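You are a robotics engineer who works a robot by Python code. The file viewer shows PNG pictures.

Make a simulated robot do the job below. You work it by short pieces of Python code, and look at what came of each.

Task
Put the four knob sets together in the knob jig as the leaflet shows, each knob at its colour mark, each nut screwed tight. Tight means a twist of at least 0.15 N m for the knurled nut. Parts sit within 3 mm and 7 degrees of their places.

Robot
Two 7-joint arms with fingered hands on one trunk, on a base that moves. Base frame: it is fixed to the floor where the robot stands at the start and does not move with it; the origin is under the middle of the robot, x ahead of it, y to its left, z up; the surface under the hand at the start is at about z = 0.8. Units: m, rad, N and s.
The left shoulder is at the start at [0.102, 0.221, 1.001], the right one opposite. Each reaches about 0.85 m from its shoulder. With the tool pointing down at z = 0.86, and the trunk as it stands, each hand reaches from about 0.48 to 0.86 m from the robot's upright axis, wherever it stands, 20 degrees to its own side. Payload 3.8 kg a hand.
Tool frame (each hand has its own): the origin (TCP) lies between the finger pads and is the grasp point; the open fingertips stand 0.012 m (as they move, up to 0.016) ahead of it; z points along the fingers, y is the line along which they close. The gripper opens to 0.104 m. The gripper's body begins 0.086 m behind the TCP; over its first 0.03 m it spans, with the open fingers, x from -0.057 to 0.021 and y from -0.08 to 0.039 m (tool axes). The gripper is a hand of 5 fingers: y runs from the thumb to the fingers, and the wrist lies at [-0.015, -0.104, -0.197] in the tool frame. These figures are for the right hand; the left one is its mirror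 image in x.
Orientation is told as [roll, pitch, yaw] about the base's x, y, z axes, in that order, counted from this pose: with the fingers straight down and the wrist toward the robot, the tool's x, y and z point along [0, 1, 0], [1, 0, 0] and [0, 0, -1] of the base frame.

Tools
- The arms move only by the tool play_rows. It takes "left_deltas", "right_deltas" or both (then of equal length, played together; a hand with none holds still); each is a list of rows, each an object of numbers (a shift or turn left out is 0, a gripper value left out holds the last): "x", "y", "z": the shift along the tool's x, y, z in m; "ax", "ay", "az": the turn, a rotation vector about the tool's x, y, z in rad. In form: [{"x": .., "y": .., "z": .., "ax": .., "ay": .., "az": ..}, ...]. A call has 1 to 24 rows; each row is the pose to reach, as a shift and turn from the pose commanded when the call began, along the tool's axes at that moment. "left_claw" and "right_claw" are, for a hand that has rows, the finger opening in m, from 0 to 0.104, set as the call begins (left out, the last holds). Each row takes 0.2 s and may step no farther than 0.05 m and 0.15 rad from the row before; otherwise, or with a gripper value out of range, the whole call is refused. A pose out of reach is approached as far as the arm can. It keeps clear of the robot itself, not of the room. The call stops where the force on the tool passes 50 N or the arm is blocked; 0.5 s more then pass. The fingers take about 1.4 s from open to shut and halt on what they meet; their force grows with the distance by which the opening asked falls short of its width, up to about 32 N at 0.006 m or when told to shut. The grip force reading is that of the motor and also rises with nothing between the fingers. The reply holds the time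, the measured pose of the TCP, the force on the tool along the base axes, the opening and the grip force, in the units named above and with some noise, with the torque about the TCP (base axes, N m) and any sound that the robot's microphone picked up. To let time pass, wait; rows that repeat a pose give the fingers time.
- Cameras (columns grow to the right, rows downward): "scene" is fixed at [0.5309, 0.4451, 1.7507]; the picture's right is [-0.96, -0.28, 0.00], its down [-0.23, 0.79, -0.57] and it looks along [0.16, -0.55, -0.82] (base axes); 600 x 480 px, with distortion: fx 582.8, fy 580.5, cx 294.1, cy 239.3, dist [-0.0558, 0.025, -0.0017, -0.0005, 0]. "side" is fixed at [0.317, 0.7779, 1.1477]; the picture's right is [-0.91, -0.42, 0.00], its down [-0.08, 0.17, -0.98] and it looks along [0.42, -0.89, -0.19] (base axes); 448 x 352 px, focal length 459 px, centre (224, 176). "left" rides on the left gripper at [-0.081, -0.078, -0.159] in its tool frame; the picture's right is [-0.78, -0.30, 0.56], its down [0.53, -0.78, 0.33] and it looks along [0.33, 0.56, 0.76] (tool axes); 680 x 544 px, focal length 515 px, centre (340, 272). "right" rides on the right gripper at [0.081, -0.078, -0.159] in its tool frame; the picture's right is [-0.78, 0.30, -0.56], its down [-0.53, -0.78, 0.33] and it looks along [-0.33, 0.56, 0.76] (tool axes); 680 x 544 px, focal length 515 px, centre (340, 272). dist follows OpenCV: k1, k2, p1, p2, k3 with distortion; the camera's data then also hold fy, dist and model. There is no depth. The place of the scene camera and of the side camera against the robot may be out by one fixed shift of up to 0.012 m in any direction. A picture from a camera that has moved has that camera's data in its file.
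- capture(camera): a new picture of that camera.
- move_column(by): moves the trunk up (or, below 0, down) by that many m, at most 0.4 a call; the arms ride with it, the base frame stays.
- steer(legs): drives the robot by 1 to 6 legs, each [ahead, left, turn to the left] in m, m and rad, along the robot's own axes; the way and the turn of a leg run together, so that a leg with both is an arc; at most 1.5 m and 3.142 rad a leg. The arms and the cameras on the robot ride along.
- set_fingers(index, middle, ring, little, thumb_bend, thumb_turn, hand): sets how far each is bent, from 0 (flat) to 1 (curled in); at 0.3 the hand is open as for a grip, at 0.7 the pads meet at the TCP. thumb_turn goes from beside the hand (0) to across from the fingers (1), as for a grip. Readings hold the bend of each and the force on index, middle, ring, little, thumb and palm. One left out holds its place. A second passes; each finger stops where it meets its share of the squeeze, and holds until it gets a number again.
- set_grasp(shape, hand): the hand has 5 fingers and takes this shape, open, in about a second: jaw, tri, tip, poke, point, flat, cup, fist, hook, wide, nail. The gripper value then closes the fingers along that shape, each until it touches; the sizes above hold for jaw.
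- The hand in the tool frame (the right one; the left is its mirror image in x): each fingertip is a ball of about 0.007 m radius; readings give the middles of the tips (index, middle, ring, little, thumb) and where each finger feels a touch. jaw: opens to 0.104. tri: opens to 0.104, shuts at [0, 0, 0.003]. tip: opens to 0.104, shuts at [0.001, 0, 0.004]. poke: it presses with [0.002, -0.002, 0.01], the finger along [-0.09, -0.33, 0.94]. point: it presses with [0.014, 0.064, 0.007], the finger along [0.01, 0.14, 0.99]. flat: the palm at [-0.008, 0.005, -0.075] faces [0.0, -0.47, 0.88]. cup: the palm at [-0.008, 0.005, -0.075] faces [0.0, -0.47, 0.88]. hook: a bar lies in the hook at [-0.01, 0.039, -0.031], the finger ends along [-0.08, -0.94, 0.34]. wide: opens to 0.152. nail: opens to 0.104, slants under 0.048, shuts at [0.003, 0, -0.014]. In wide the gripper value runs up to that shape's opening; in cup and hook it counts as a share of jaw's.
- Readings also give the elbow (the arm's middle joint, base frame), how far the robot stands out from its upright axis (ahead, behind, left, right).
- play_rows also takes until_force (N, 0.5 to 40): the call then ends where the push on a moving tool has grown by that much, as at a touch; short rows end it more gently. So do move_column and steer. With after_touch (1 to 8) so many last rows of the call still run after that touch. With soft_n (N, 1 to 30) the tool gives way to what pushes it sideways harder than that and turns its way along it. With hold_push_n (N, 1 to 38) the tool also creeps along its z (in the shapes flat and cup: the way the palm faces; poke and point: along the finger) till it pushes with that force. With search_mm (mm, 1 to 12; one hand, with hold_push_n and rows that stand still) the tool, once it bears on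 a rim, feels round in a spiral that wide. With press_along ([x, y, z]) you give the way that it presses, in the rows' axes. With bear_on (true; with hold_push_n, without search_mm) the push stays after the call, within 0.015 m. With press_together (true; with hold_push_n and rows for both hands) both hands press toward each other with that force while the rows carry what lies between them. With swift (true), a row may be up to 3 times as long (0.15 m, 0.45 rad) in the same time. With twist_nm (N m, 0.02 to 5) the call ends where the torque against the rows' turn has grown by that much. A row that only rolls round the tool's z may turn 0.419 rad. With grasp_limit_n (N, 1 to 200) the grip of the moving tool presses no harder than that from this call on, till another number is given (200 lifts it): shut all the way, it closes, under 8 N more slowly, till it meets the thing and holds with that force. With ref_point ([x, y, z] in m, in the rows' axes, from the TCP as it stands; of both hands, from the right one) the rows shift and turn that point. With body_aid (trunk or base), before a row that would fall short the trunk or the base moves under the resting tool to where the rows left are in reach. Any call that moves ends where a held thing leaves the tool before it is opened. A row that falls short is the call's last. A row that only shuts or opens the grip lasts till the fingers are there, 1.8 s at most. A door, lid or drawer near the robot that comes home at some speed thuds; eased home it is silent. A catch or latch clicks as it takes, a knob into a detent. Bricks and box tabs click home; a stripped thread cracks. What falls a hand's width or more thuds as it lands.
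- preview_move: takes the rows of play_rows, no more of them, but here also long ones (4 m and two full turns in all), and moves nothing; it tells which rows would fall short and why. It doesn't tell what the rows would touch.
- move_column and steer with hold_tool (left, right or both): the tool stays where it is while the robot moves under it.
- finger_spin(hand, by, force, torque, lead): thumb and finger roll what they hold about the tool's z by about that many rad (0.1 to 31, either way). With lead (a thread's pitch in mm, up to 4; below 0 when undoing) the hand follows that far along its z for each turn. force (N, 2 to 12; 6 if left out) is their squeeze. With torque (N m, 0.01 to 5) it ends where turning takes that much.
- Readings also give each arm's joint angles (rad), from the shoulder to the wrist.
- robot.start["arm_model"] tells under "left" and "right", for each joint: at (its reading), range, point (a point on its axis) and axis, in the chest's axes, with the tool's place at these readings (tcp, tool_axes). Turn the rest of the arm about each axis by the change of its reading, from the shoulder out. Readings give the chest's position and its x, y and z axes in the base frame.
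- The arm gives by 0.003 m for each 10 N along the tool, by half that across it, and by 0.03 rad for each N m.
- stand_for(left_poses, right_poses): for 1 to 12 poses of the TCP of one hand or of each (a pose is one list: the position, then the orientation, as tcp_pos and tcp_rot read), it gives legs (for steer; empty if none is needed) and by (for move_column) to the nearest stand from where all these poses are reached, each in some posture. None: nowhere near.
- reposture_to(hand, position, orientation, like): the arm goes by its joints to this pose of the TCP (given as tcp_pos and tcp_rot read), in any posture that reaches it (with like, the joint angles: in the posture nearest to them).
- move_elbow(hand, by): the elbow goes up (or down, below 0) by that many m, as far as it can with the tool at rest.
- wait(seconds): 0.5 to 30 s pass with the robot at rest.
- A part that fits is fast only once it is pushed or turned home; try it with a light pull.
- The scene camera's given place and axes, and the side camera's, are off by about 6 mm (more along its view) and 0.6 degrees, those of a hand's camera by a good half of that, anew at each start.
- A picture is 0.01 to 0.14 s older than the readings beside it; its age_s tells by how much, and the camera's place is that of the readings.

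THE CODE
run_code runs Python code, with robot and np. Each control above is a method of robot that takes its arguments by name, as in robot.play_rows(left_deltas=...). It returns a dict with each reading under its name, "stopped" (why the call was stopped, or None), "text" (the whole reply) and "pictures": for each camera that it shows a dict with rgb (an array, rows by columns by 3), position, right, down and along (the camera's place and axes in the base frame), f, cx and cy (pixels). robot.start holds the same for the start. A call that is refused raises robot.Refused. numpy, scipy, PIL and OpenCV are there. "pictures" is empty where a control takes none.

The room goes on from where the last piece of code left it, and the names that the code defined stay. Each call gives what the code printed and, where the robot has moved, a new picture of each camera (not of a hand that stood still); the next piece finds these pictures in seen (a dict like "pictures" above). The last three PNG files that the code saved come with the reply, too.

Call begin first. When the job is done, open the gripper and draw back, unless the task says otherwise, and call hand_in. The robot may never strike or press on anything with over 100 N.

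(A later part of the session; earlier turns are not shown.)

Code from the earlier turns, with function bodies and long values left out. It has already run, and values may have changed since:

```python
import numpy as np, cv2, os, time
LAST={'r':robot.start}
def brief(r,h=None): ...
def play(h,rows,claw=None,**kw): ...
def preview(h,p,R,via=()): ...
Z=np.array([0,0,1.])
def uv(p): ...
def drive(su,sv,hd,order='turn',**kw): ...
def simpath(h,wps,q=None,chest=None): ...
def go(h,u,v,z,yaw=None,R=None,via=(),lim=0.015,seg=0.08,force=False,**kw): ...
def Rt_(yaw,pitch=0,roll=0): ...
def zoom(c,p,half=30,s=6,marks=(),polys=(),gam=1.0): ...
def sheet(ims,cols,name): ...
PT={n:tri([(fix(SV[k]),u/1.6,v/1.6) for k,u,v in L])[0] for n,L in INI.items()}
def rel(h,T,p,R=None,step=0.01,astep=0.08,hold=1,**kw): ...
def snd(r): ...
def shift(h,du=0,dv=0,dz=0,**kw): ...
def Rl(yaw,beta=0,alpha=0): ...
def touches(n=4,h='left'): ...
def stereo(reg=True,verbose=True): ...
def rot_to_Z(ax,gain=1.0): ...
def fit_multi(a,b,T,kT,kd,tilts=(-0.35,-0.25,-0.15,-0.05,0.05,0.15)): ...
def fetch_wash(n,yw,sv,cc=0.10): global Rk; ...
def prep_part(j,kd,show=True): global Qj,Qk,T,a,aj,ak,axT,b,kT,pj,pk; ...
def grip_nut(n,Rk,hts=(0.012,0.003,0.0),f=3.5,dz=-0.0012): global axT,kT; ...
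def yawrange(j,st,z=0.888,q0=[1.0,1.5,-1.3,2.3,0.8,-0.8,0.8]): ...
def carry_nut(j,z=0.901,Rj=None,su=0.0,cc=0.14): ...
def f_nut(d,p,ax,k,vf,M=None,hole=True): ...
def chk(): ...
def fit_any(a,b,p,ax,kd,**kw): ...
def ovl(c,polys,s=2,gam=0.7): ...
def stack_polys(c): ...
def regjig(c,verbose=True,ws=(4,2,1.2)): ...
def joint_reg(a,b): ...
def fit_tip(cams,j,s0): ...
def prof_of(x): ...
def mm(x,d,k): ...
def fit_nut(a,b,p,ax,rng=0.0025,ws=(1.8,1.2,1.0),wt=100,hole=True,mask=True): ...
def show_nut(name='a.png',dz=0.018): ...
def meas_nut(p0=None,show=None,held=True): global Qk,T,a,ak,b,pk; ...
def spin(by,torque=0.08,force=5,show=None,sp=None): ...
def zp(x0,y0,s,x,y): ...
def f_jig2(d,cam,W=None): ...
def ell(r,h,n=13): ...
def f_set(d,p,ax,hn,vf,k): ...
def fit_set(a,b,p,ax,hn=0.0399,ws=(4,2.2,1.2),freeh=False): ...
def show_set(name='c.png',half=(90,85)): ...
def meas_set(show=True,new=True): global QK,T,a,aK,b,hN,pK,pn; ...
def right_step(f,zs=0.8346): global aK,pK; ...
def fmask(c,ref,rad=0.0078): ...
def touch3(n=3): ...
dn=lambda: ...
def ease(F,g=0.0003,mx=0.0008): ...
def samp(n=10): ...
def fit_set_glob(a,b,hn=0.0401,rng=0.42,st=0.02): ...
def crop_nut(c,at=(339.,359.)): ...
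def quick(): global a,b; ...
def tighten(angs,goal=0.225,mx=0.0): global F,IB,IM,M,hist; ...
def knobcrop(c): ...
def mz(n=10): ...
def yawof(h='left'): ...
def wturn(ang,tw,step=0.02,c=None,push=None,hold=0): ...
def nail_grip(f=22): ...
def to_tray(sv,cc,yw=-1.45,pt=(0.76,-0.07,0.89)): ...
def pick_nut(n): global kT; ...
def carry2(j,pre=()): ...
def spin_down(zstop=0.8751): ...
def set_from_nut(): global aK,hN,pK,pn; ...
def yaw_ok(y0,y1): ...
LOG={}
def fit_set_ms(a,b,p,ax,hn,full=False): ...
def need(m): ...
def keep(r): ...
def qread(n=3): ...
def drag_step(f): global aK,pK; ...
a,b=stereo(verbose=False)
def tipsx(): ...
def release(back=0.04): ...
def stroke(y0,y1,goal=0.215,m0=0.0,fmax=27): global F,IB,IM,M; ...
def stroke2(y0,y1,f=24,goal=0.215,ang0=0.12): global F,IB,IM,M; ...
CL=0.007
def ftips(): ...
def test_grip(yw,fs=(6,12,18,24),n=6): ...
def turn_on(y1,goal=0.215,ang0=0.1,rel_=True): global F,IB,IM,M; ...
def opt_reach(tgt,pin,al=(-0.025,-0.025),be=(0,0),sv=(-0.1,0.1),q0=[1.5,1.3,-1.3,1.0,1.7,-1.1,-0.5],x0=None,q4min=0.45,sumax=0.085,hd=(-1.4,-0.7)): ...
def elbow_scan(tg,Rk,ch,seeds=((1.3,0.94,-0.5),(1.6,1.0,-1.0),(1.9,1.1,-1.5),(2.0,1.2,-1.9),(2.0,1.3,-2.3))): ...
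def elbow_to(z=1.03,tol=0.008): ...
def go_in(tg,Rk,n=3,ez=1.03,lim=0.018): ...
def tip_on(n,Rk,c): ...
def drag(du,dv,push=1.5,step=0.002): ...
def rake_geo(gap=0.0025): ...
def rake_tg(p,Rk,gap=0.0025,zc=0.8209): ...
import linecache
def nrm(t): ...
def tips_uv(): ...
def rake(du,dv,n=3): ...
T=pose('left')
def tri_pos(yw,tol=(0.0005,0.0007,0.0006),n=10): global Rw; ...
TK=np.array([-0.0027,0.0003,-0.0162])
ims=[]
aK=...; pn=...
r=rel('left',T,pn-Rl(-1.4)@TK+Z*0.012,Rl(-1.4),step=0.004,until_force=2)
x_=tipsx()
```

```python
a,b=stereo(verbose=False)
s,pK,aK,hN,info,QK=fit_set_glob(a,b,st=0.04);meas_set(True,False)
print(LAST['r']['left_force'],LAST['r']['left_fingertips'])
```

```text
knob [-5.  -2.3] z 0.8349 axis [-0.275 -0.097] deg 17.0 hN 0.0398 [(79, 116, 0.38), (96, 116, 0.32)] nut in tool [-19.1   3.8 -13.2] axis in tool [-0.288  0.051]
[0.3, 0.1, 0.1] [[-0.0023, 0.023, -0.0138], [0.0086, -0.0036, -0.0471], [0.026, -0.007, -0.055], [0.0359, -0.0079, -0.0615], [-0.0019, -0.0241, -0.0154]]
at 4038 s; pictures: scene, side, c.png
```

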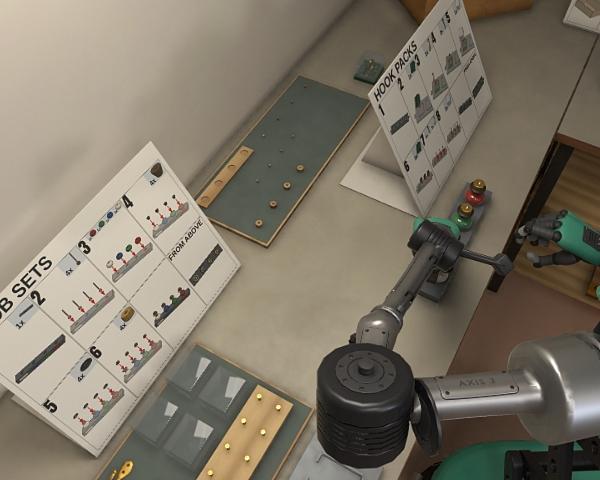

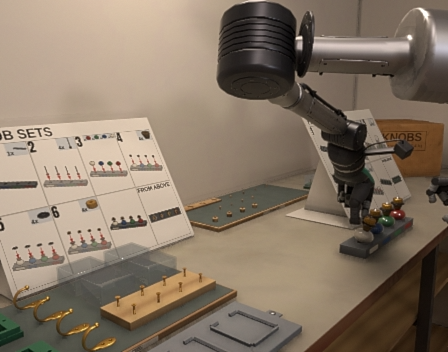

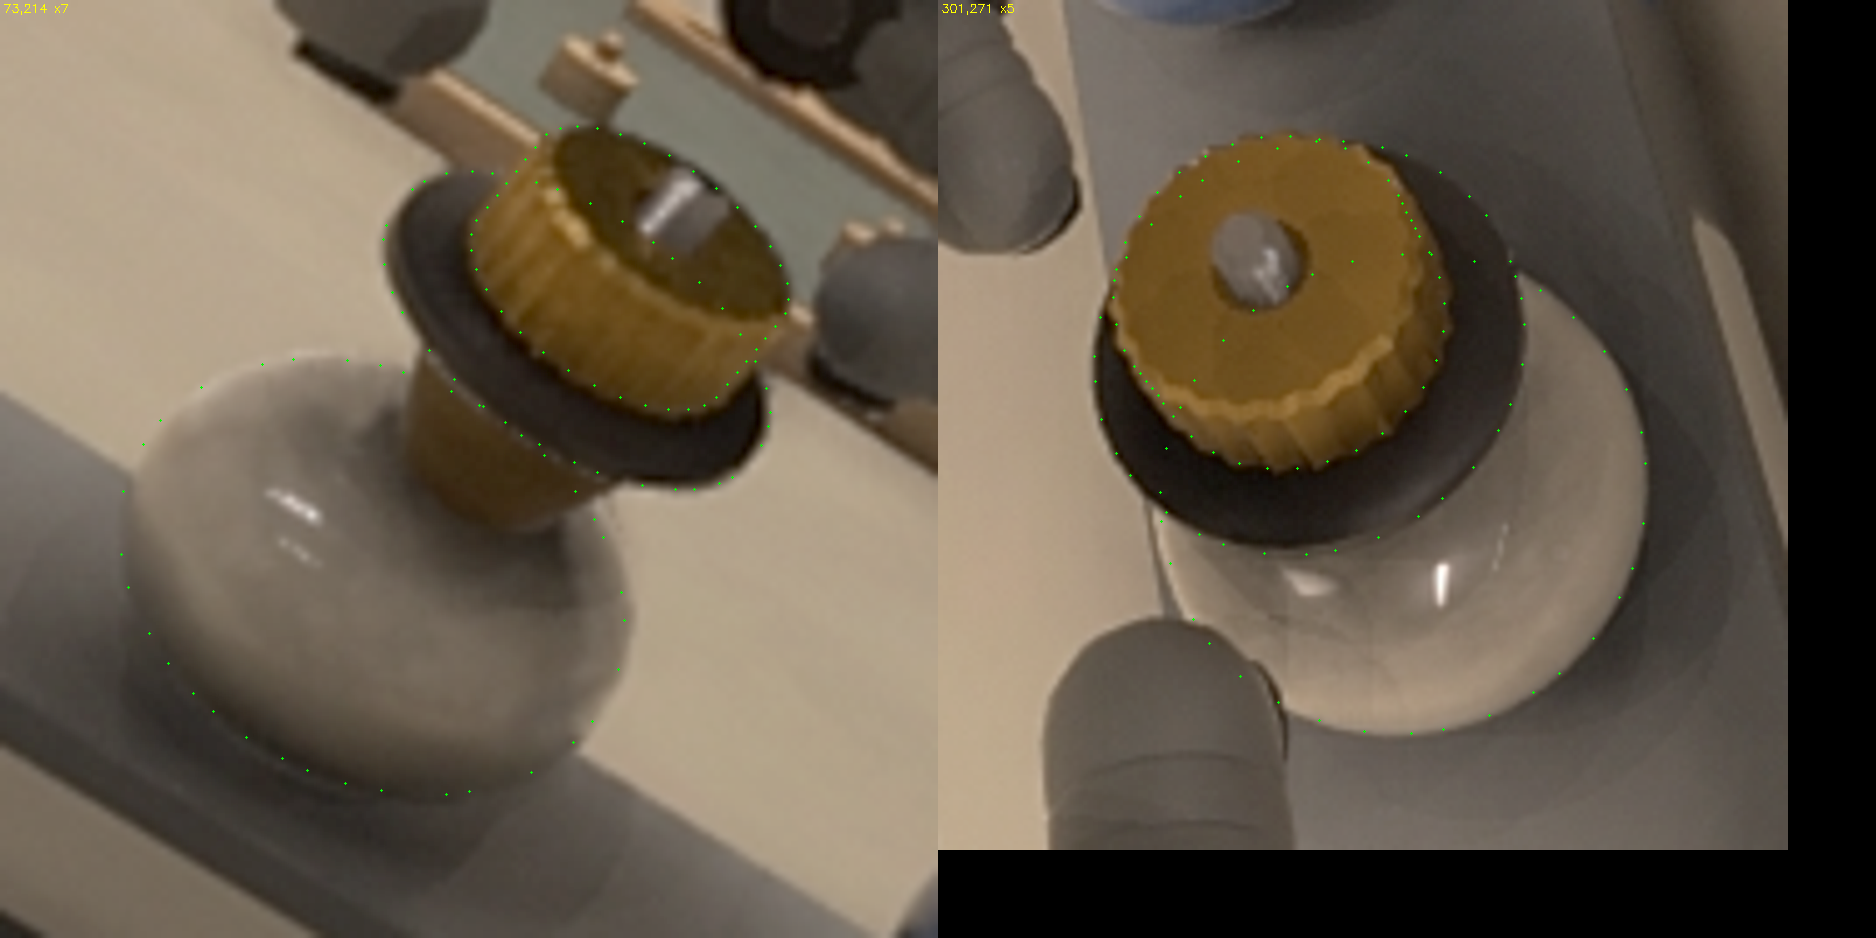

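```python
idx=[]
for i in range(150,320):
    L=linecache.getlines(f'code{i}')
    s_=''.join(L)
    if 'right_step(' in s_ or 'drag_step(' in s_: idx.append(i)
print(idx)
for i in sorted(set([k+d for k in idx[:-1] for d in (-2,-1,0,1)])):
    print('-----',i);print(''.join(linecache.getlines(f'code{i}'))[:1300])
```

```text
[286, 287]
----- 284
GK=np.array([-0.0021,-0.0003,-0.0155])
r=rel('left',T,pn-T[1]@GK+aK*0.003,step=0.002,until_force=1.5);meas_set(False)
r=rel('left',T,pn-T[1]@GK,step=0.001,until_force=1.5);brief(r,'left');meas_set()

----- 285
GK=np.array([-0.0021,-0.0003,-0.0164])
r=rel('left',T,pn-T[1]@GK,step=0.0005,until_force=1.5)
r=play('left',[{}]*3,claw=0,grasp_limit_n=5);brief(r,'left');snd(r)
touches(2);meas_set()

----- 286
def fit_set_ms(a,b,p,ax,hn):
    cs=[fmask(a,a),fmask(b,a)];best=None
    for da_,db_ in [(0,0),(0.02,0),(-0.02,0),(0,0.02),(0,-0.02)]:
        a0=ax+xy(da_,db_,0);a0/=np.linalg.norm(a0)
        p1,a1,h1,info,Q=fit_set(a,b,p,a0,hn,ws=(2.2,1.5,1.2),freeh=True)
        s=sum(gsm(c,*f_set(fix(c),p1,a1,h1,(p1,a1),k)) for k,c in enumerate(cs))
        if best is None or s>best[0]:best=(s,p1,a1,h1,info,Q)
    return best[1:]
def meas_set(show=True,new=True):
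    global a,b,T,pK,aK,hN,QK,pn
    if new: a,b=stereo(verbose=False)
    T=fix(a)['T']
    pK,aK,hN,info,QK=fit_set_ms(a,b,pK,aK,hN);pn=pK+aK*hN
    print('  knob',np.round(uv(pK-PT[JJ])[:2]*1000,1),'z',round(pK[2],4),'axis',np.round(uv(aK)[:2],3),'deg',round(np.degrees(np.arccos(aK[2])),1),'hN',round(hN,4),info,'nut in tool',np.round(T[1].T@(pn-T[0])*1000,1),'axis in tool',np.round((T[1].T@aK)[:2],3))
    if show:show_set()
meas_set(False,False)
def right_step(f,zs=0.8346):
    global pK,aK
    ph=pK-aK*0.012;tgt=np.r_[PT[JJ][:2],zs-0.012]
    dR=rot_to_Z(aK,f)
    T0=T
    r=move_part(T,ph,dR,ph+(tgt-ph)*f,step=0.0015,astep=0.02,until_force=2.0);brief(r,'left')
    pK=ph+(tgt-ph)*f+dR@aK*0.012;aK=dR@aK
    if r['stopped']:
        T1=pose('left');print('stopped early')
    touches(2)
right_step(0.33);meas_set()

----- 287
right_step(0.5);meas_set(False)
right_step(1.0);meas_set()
at 4038 s; pictures: none, as the robot has not moved
```

```python
r=shift('left',du=0.002,dz=0.022,step=0.002,until_force=1.5);print(r['stopped'])
drive(-0.04,0.13,-1.03,hold_tool='both');meas_set(False)
dR=rot_to_Z(aK).T;Rg=dR@Rl(-1.4,0,-0.025)
GK=np.array([-0.0021,-0.0003,-0.0155])
pg=pn-Rg@GK;ppre=pg+aK*0.016
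print(preview('left',pg,Rg,via=[(ppre,Rg)])[:60],simpath('left',[(ppre,Rg),(pg,Rg)]))
r=rel('left',T,ppre,Rg,step=0.002,astep=0.03,until_force=2);brief(r,'left');meas_set()
```

```text
None
stand [-0.0361  0.1297 -1.0389] None [0.479, 0.365, 0.578, 0.355] None
  knob [-4.9 -2.6] z 0.835 axis [-0.278 -0.091] deg 17.0 hN 0.0398 [(90, 116, 0.25), (98, 116, 0.37)] nut in tool [-22.    3.6   8.4] axis in tool [-0.29   0.045]
every row is in reach
left fingertips at the last pose, as n (array([ 1.2546,  1.6495, -1.5369,  2.3227,  0.6936, -0.8108,  0.5814]), {'hook': (0.129, 'lit'), 'knob': (0.333, 'lit'), 'wall': (0.481, 'lit'), 'table': (0.145, 'wrist')}, np.float64(2.141715447538757e-07))
left t 4045.4 p [0.4333, -0.1682, 0.8747] rot [0.292, 0.017, -1.652] F [0.7, -0.3, 0.9] M [-0.01, -0.02, 0.02] w 0.0313 gf 0.1 stop None
  knob [-5.2 -2.1] z 0.8352 axis [-0.276 -0.116] deg 17.4 hN 0.0396 [(77, 116, 0.39), (97, 116, 0.3)] nut in tool [-3.  -0.6  0.8] axis in tool [-0.005  0.053]
at 4046 s; pictures: scene, left, side, c.png
```

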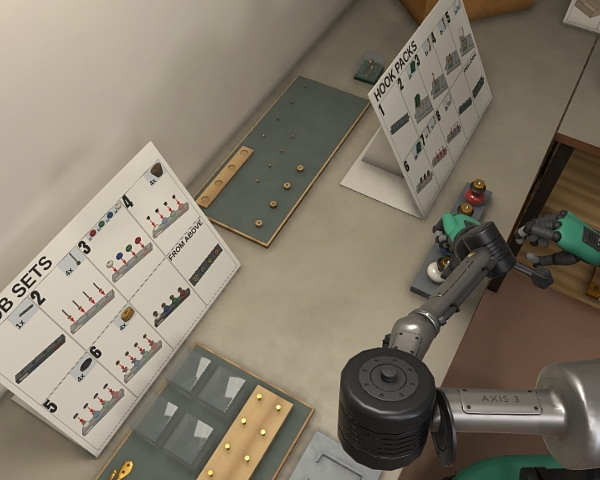

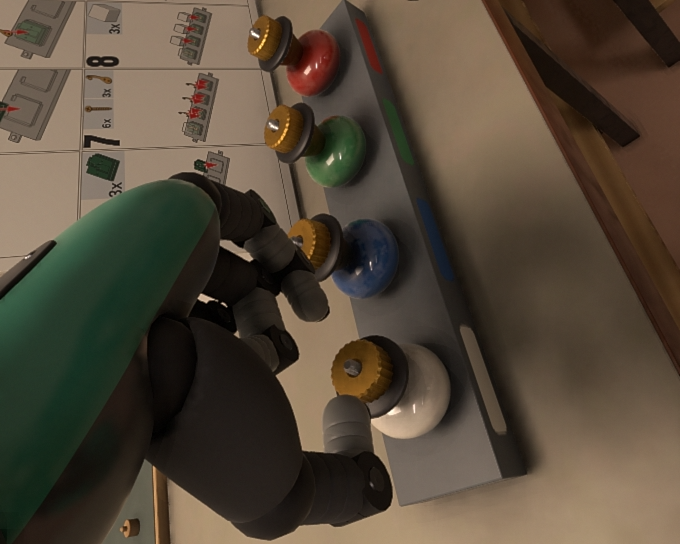

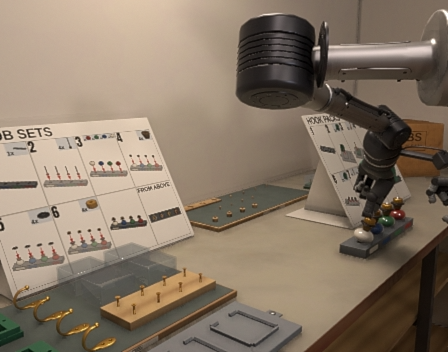

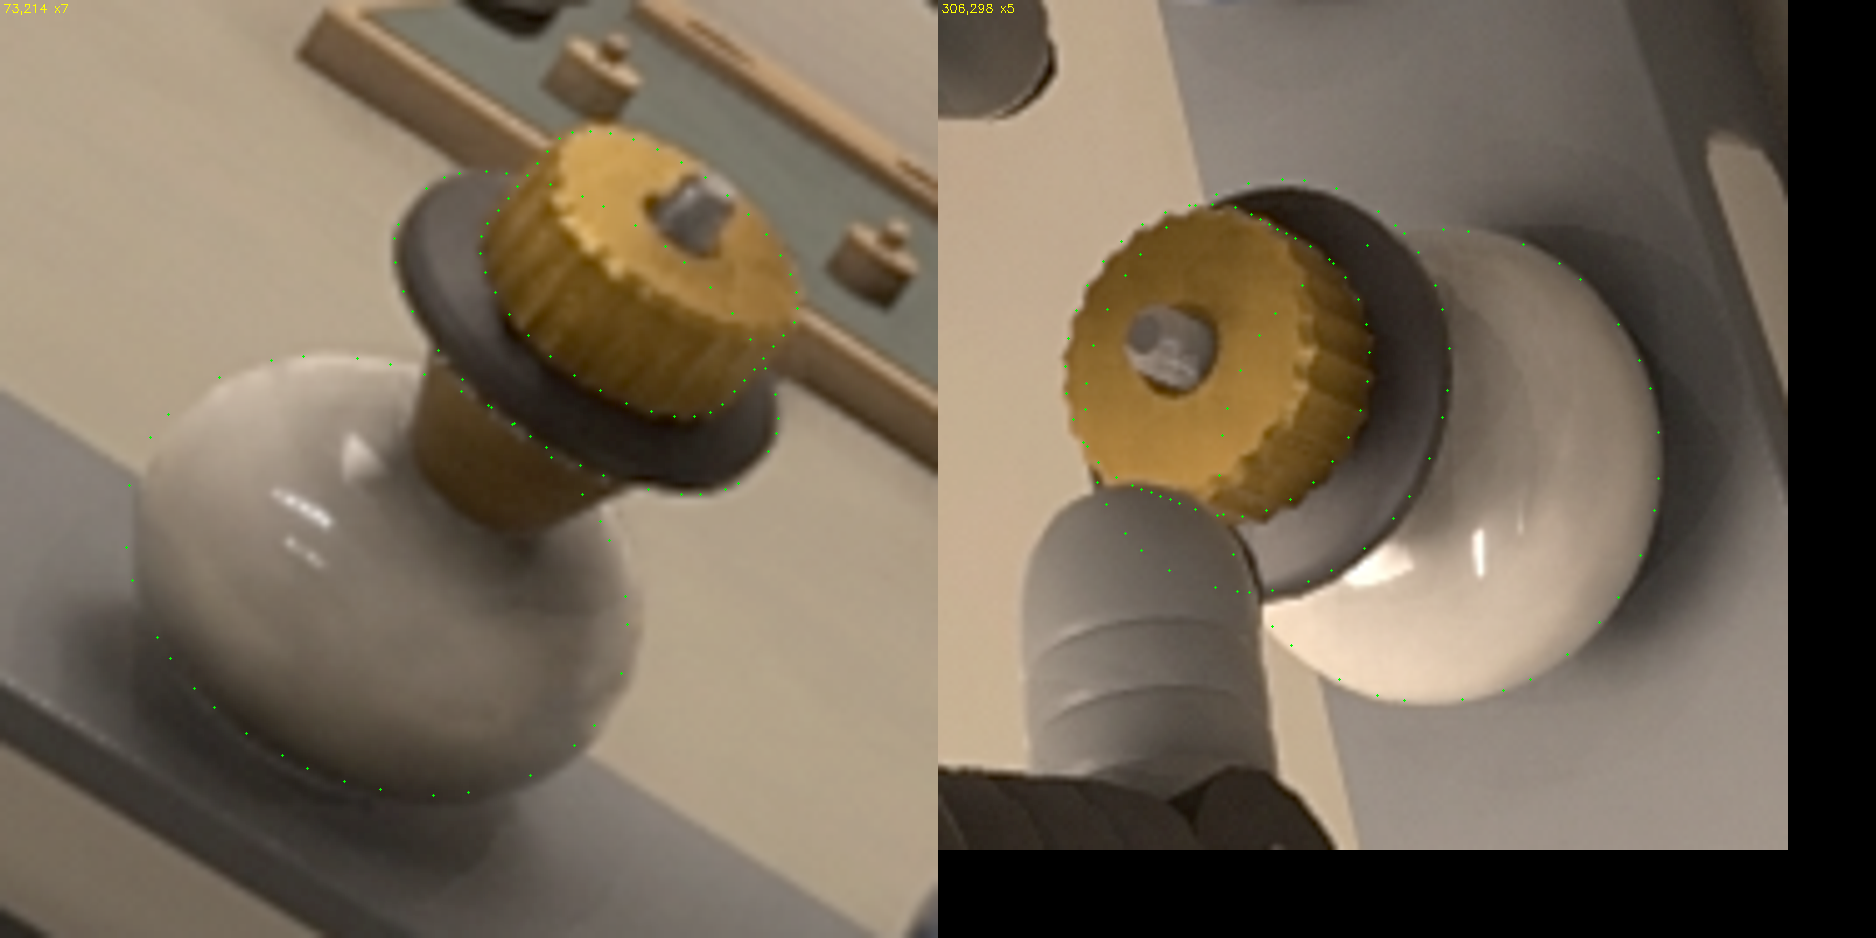

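```python
dR=rot_to_Z(aK).T;Rg=dR@Rl(-1.05,0,-0.01)
GK=np.array([-0.0024,0.0,-0.0162])
pg=pn-Rg@GK;ppre=pg+aK*0.016
print(preview('left',pg,Rg,via=[(ppre,Rg)])[:60],simpath('left',[(ppre,Rg),(pg,Rg)]))
print('j2 nut top in tool',np.round(Rg.T@(np.r_[PT['j2'][:2],0.8742]-pg)*1000,1))
if preview('left',pg,Rg,via=[(ppre,Rg)]).startswith('every'):
    r=rel('left',T,ppre,Rg,step=0.002,astep=0.05,until_force=2);meas_set(False)
    r=rel('left',T,pn-T[1]@GK+aK*0.004,step=0.0015,until_force=1.5);meas_set(False)
    for i in range(5):
        r=rel('left',T,pn-T[1]@GK,step=0.001,until_force=1.5);meas_set(False)
        if r['stopped'] or np.abs(T[1].T@(pn-T[0])-GK).max()<0.0006:break
    show_set()
```

```text
every row is in reach
left fingertips at the last pose, as n (array([ 1.2358,  1.5646, -1.5519,  2.3732,  0.4547, -1.0993,  1.0518]), {'hook': (0.127, 'idx'), 'knob': (0.342, 'lit'), 'wall': (0.501, 'elbow'), 'table': (0.138, 'wrist')}, np.float64(5.089577811380933e-08))
j2 nut top in tool [-19.6  63.3 -19.8]
  knob [-5.5 -2.4] z 0.8353 axis [-0.282 -0.101] deg 17.4 hN 0.0397 [(78, 116, 0.4), (100, 116, 0.37)] nut in tool [-1.7 -0.3 -1.2] axis in tool [ 0.006 -0.006]
  knob [-5.4 -2.3] z 0.8351 axis [-0.28  -0.105] deg 17.4 hN 0.0399 [(81, 116, 0.29), (96, 116, 0.34)] nut in tool [ -2.3   0.4 -11.5] axis in tool [ 0.005 -0.004]
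  knob [-5.4 -2.4] z 0.8351 axis [-0.277 -0.103] deg 17.2 hN 0.0396 [(78, 116, 0.32), (92, 116, 0.38)] nut in tool [ -3.5   0.2 -17.1] axis in tool [ 0.01  -0.001]
  knob [-5.4 -2.4] z 0.8353 axis [-0.279 -0.103] deg 17.3 hN 0.0397 [(81, 116, 0.35), (94, 116, 0.42)] nut in tool [ -1.7   0.  -16.3] axis in tool [ 0.006 -0.004]
  knob [-5.3 -2.7] z 0.8351 axis [-0.278 -0.093] deg 17.1 hN 0.0397 [(81, 116, 0.38), (100, 116, 0.45)] nut in tool [ -1.8  -0.6 -16. ] axis in tool [ 0.014 -0.012]
  knob [-5.2 -2.1] z 0.835 axis [-0.271 -0.109] deg 17.0 hN 0.0396 [(80, 116, 0.44), (92, 116, 0.35)] nut in tool [ -3.   1. -15.] axis in tool [0.012 0.005]
  knob [-5.3 -2. ] z 0.835 axis [-0.273 -0.107] deg 17.0 hN 0.0399 [(76, 116, 0.36), (88, 116, 0.37)] nut in tool [ -1.8   0.5 -16.9] axis in tool [0.01  0.002]
at 4058 s; pictures: scene, left, side, c.png
```

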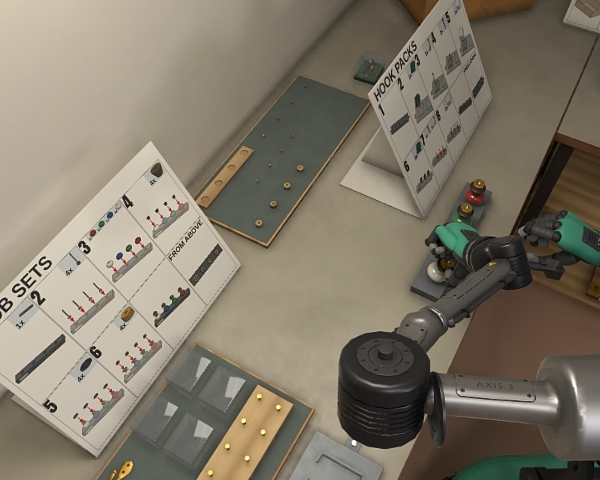

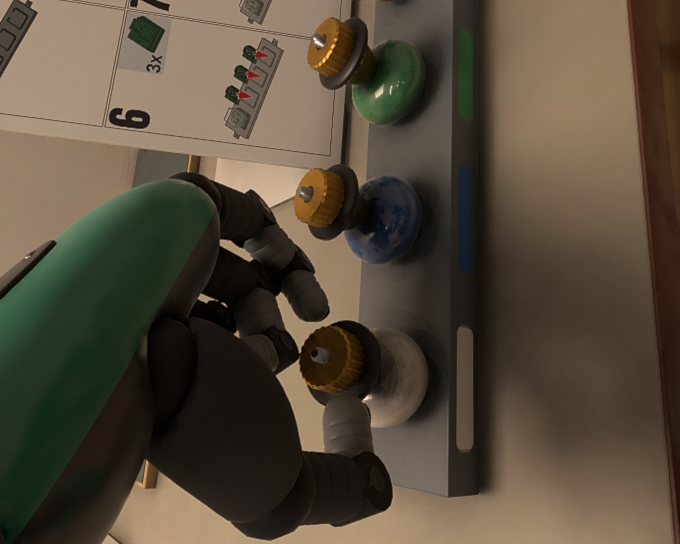

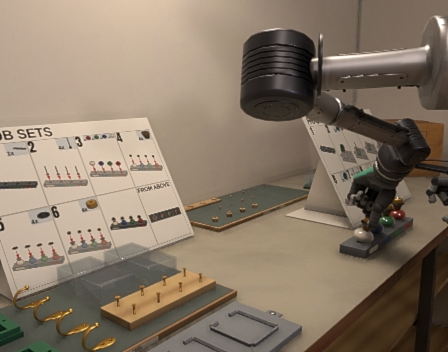

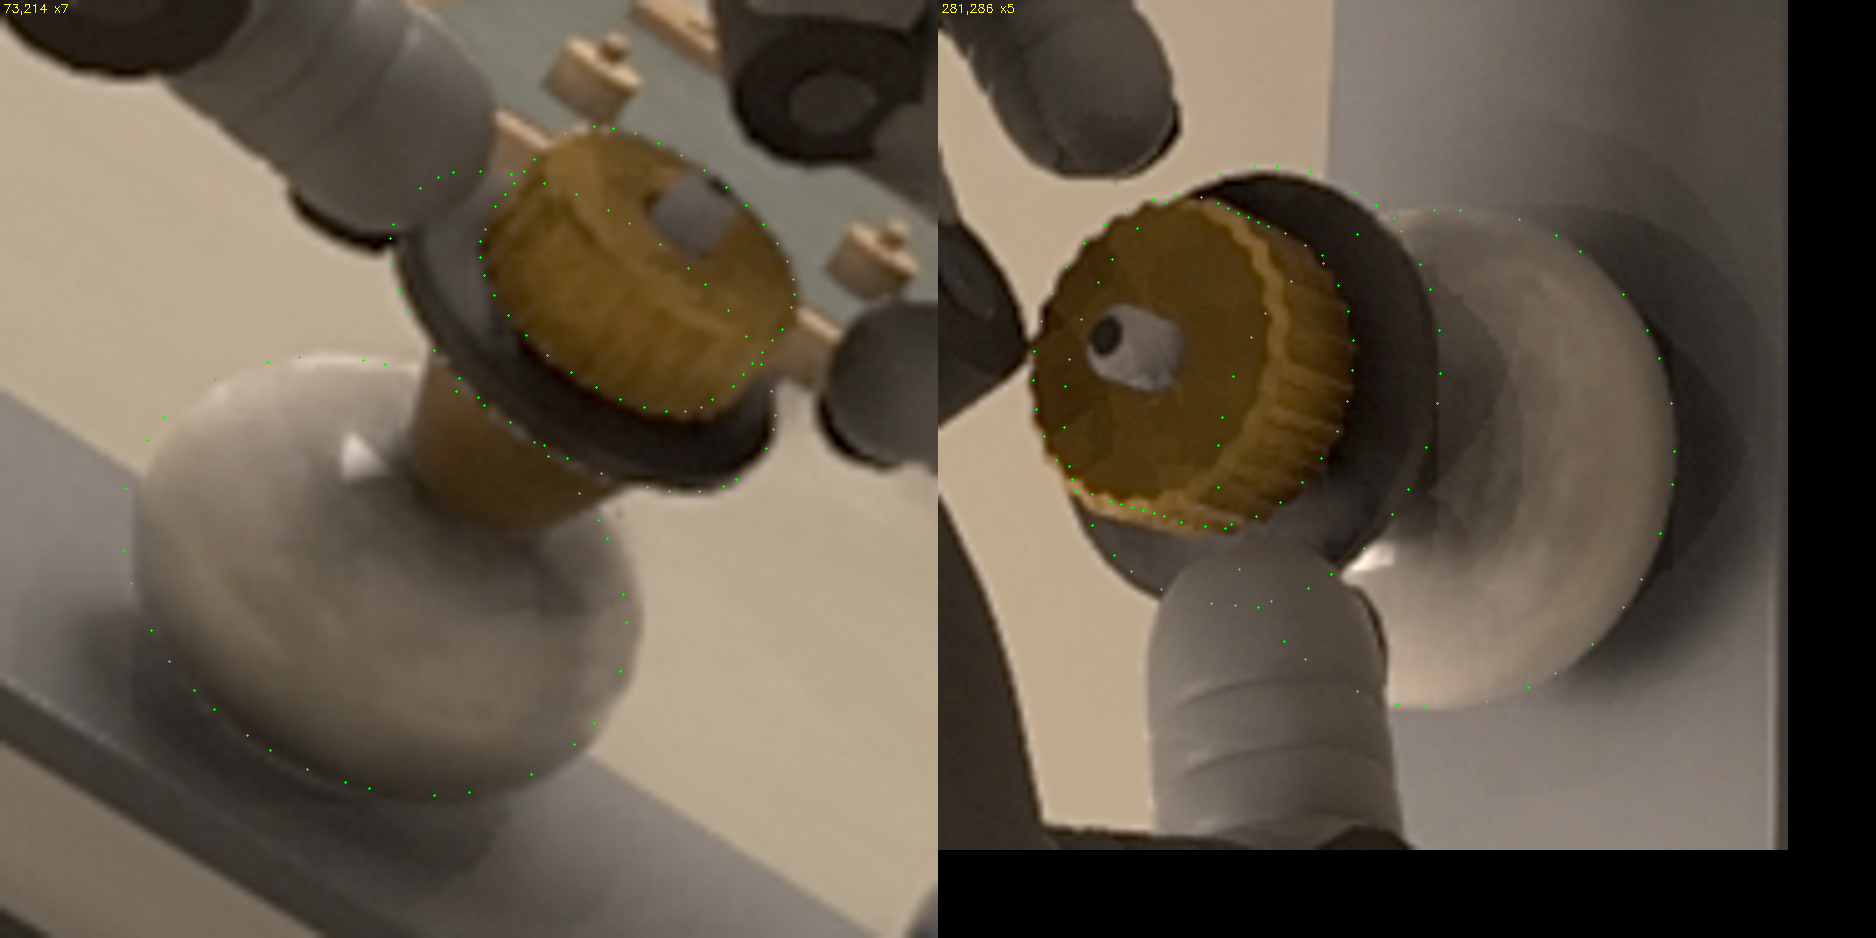

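```python
r=play('left',[{}]*3,claw=CL,grasp_limit_n=5);brief(r,'left');snd(r)
m,F=touches(2);meas_set(False)
if not np.isnan(m).any() and abs((T[1].T@(pn-T[0]))[0]+0.0026)<0.002:
    right_step(0.33);meas_set()
```

```text
left t 4059.6 p [0.4378, -0.166, 0.8576] rot [0.306, -0.047, -1.299] F [-0.6, 0.2, -0.5] M [0.03, -0.04, -0.02] w 0.016 gf 3.2 stop None
  touch [[0.0, 9.0, -8.3], [1.4, -8.4, -8.2]] ff 3.6 1.7 w 0.014 tips [[-2.3, 14.1, -14.1], [-3.8, -14.7, -14.8]] F [-0.27 -0.26  1.08] z 0.8574
  knob [-3.5 -1.7] z 0.8349 axis [-0.306 -0.076] deg 18.4 hN 0.0398 [(38, 116, 0.45), (44, 116, 0.53)] nut in tool [ -0.7  -1.4 -15.5] axis in tool [-0.004 -0.042]
left t 4063.2 p [0.4421, -0.1678, 0.8592] rot [0.207, -0.015, -1.296] F [-0.5, 0.0, 0.3] M [0.01, -0.02, 0.0] w 0.0097 gf 3.3 stop None
  touch [[nan, nan, nan], [nan, nan, nan]] ff 0.1 0.0 w 0.0053 tips [[-4.3, 9.2, -14.3], [-3.0, -10.4, -15.6]] F [-0.18 -0.42  0.11] z 0.8591
  knob [-2.5 -0.9] z 0.8349 axis [-0.208 -0.053] deg 12.4 hN 0.0403 [(36, 116, 0.48), (44, 116, 0.39)] nut in tool [ -1.7  -2.4 -15.9] axis in tool [-0.002 -0.042]
at 4065 s; pictures: scene, left, side, c.png
```

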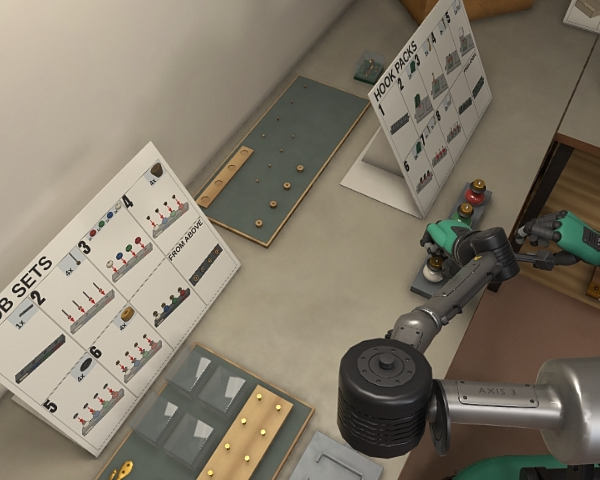

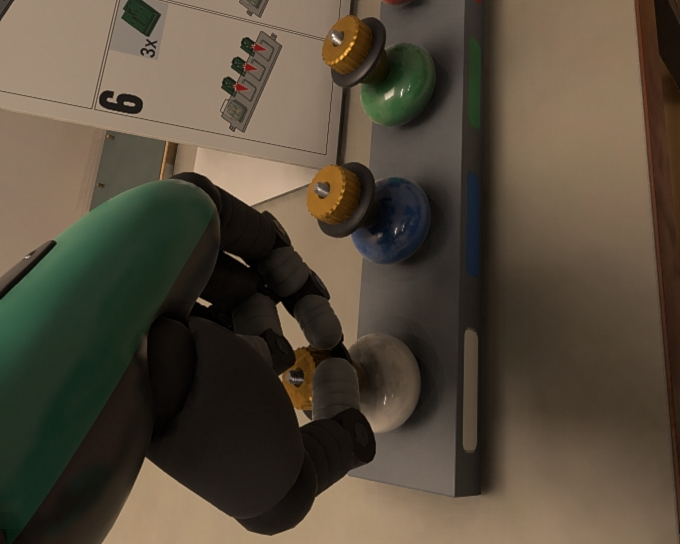

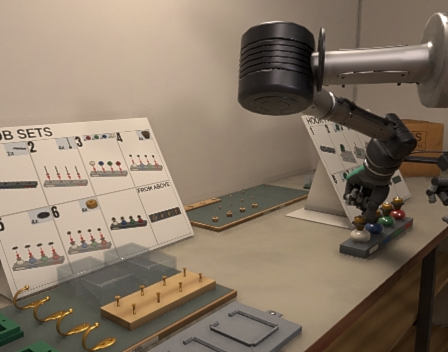

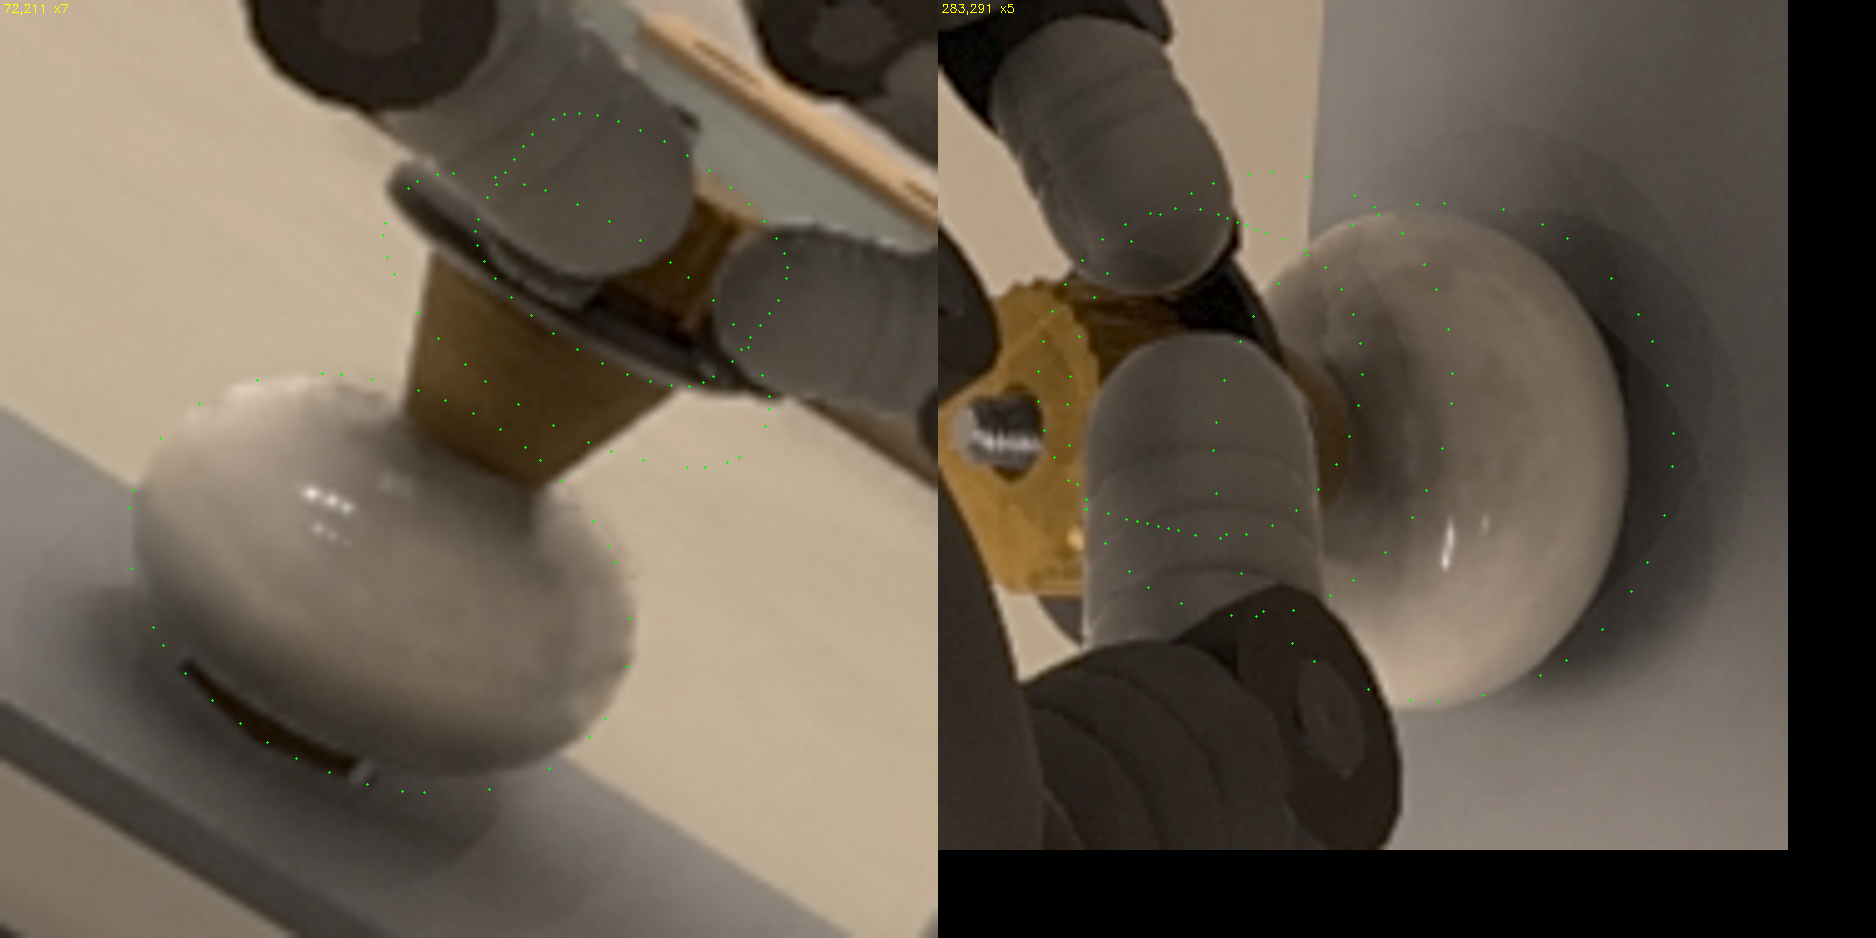

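```python
a,b=stereo(verbose=False)
s,pK,aK,hN,info,QK=fit_set_glob(a,b,st=0.04);meas_set(True,False)
r=LAST['r'];print(r['left_force'],r['left_fingertips'],r['left_finger forces'],r.get('left_touch'))
```

```text
knob [ 0.3 -0.4] z 0.8342 axis [0.079 0.038] deg 5.0 hN 0.0401 [(53, 116, 0.28), (54, 116, 0.33)] nut in tool [ 12.5   1.3 -12.5] axis in tool [0.289 0.022]
[-0.1, -0.3, 0.2] [[-0.0043, 0.011, -0.0135], [0.0081, -0.0046, -0.0475], [0.0245, -0.007, -0.0544], [0.0367, -0.0094, -0.0621], [-0.0025, -0.0112, -0.0145]] [0.1, 0.0, 0.1, 0.0, 0.1, 0.0] None
at 4065 s; pictures: scene, side, c.png
```

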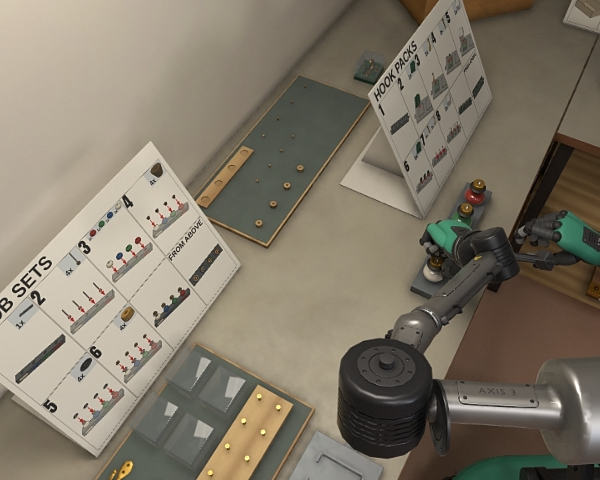

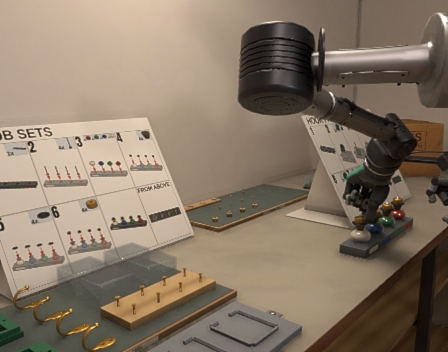

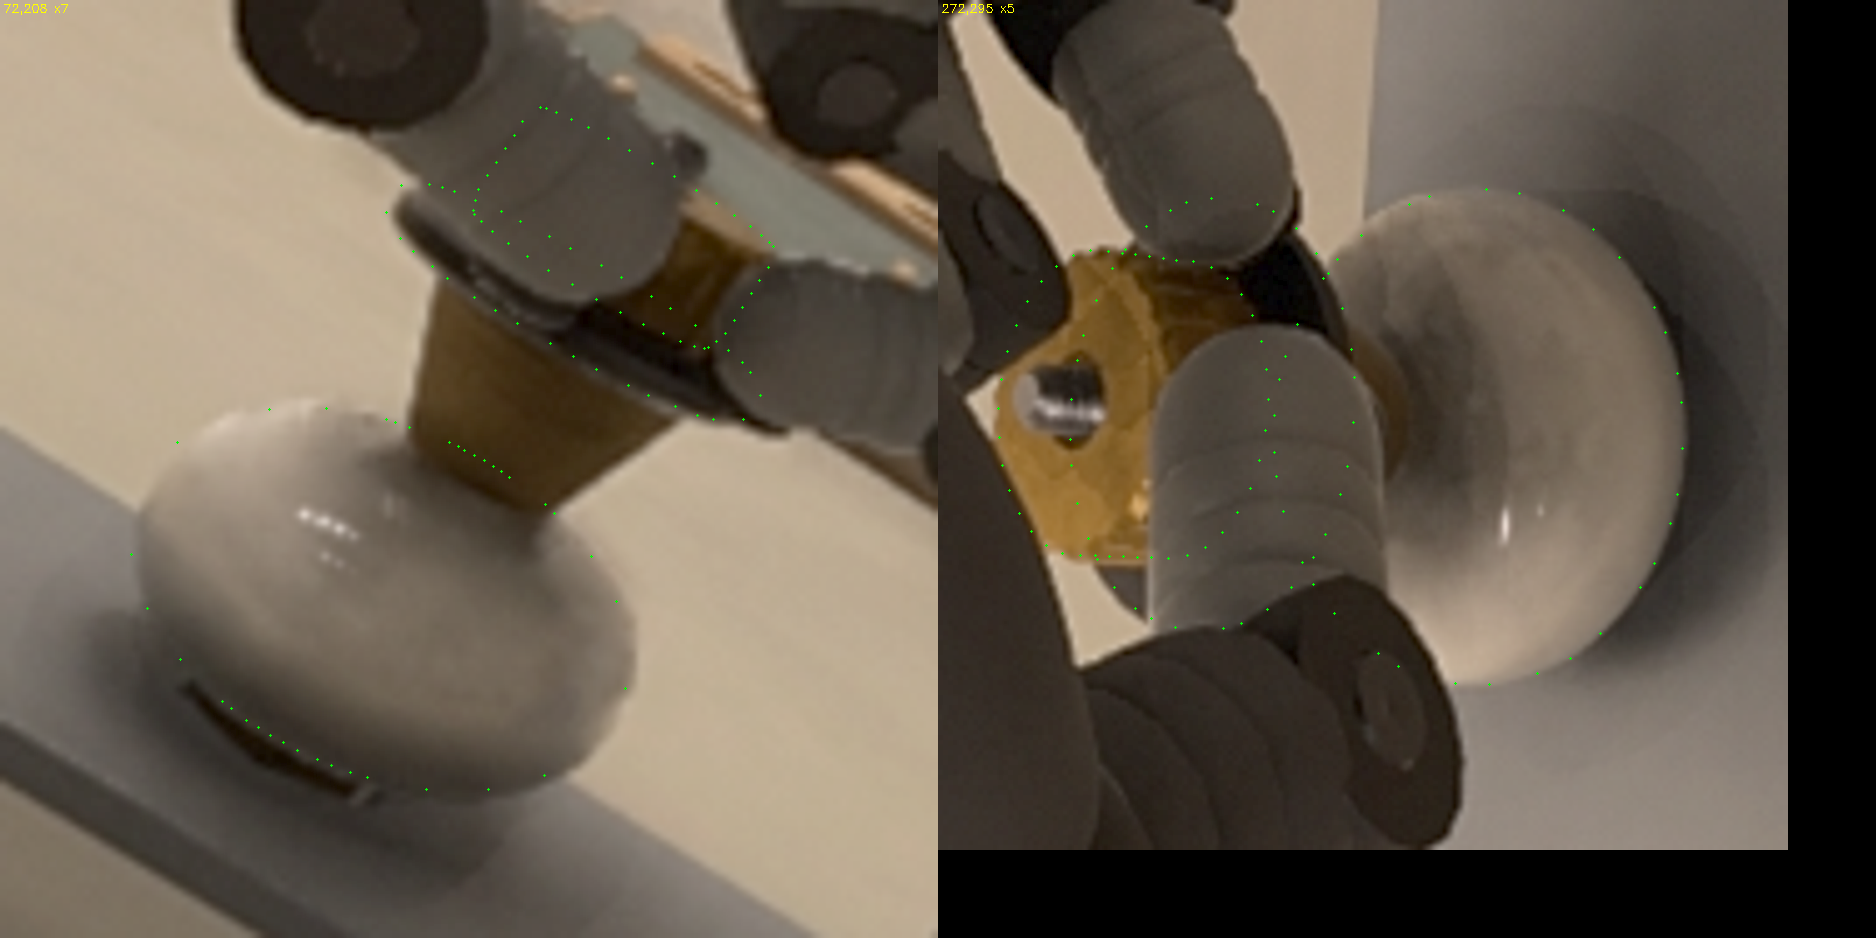

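```python
r=shift('left',du=-0.0065,dv=-0.002,dz=0.001,step=0.0005,until_force=1.5);brief(r,'left')
a,b=stereo(verbose=False);s,pK,aK,hN,info,QK=fit_set_glob(a,b,rng=0.3,st=0.04);meas_set(False,False)
if np.hypot(*aK[:2])<0.05:
    r=shift('left',du=-0.003,dz=0.016,step=0.001,until_force=1.5)
    r=shift('left',dz=0.025,step=0.004);meas_set()
else: show_set()
```

```text
STOP stopped in row 1 (left hand): the held thing left the tool; the commanded pose is now the measured one
left t 4065.9 p [0.4419, -0.1678, 0.8591] rot [0.207, -0.015, -1.296] F [-0.2, 0.0, 1.3] M [-0.02, 0.04, 0.02] w 0.0061 gf 0.1 stop stopped in row 1 (left hand): the held thing left the tool; the commanded pose is now the measured one
  knob [ 0.3 -0.6] z 0.8343 axis [0.062 0.053] deg 4.6 hN 0.0399 [(62, 116, 0.42), (51, 116, 0.38)] nut in tool [ 12.1   0.3 -12.9] axis in tool [0.282 0.001]
at 4066 s; pictures: scene, side, c.png
```

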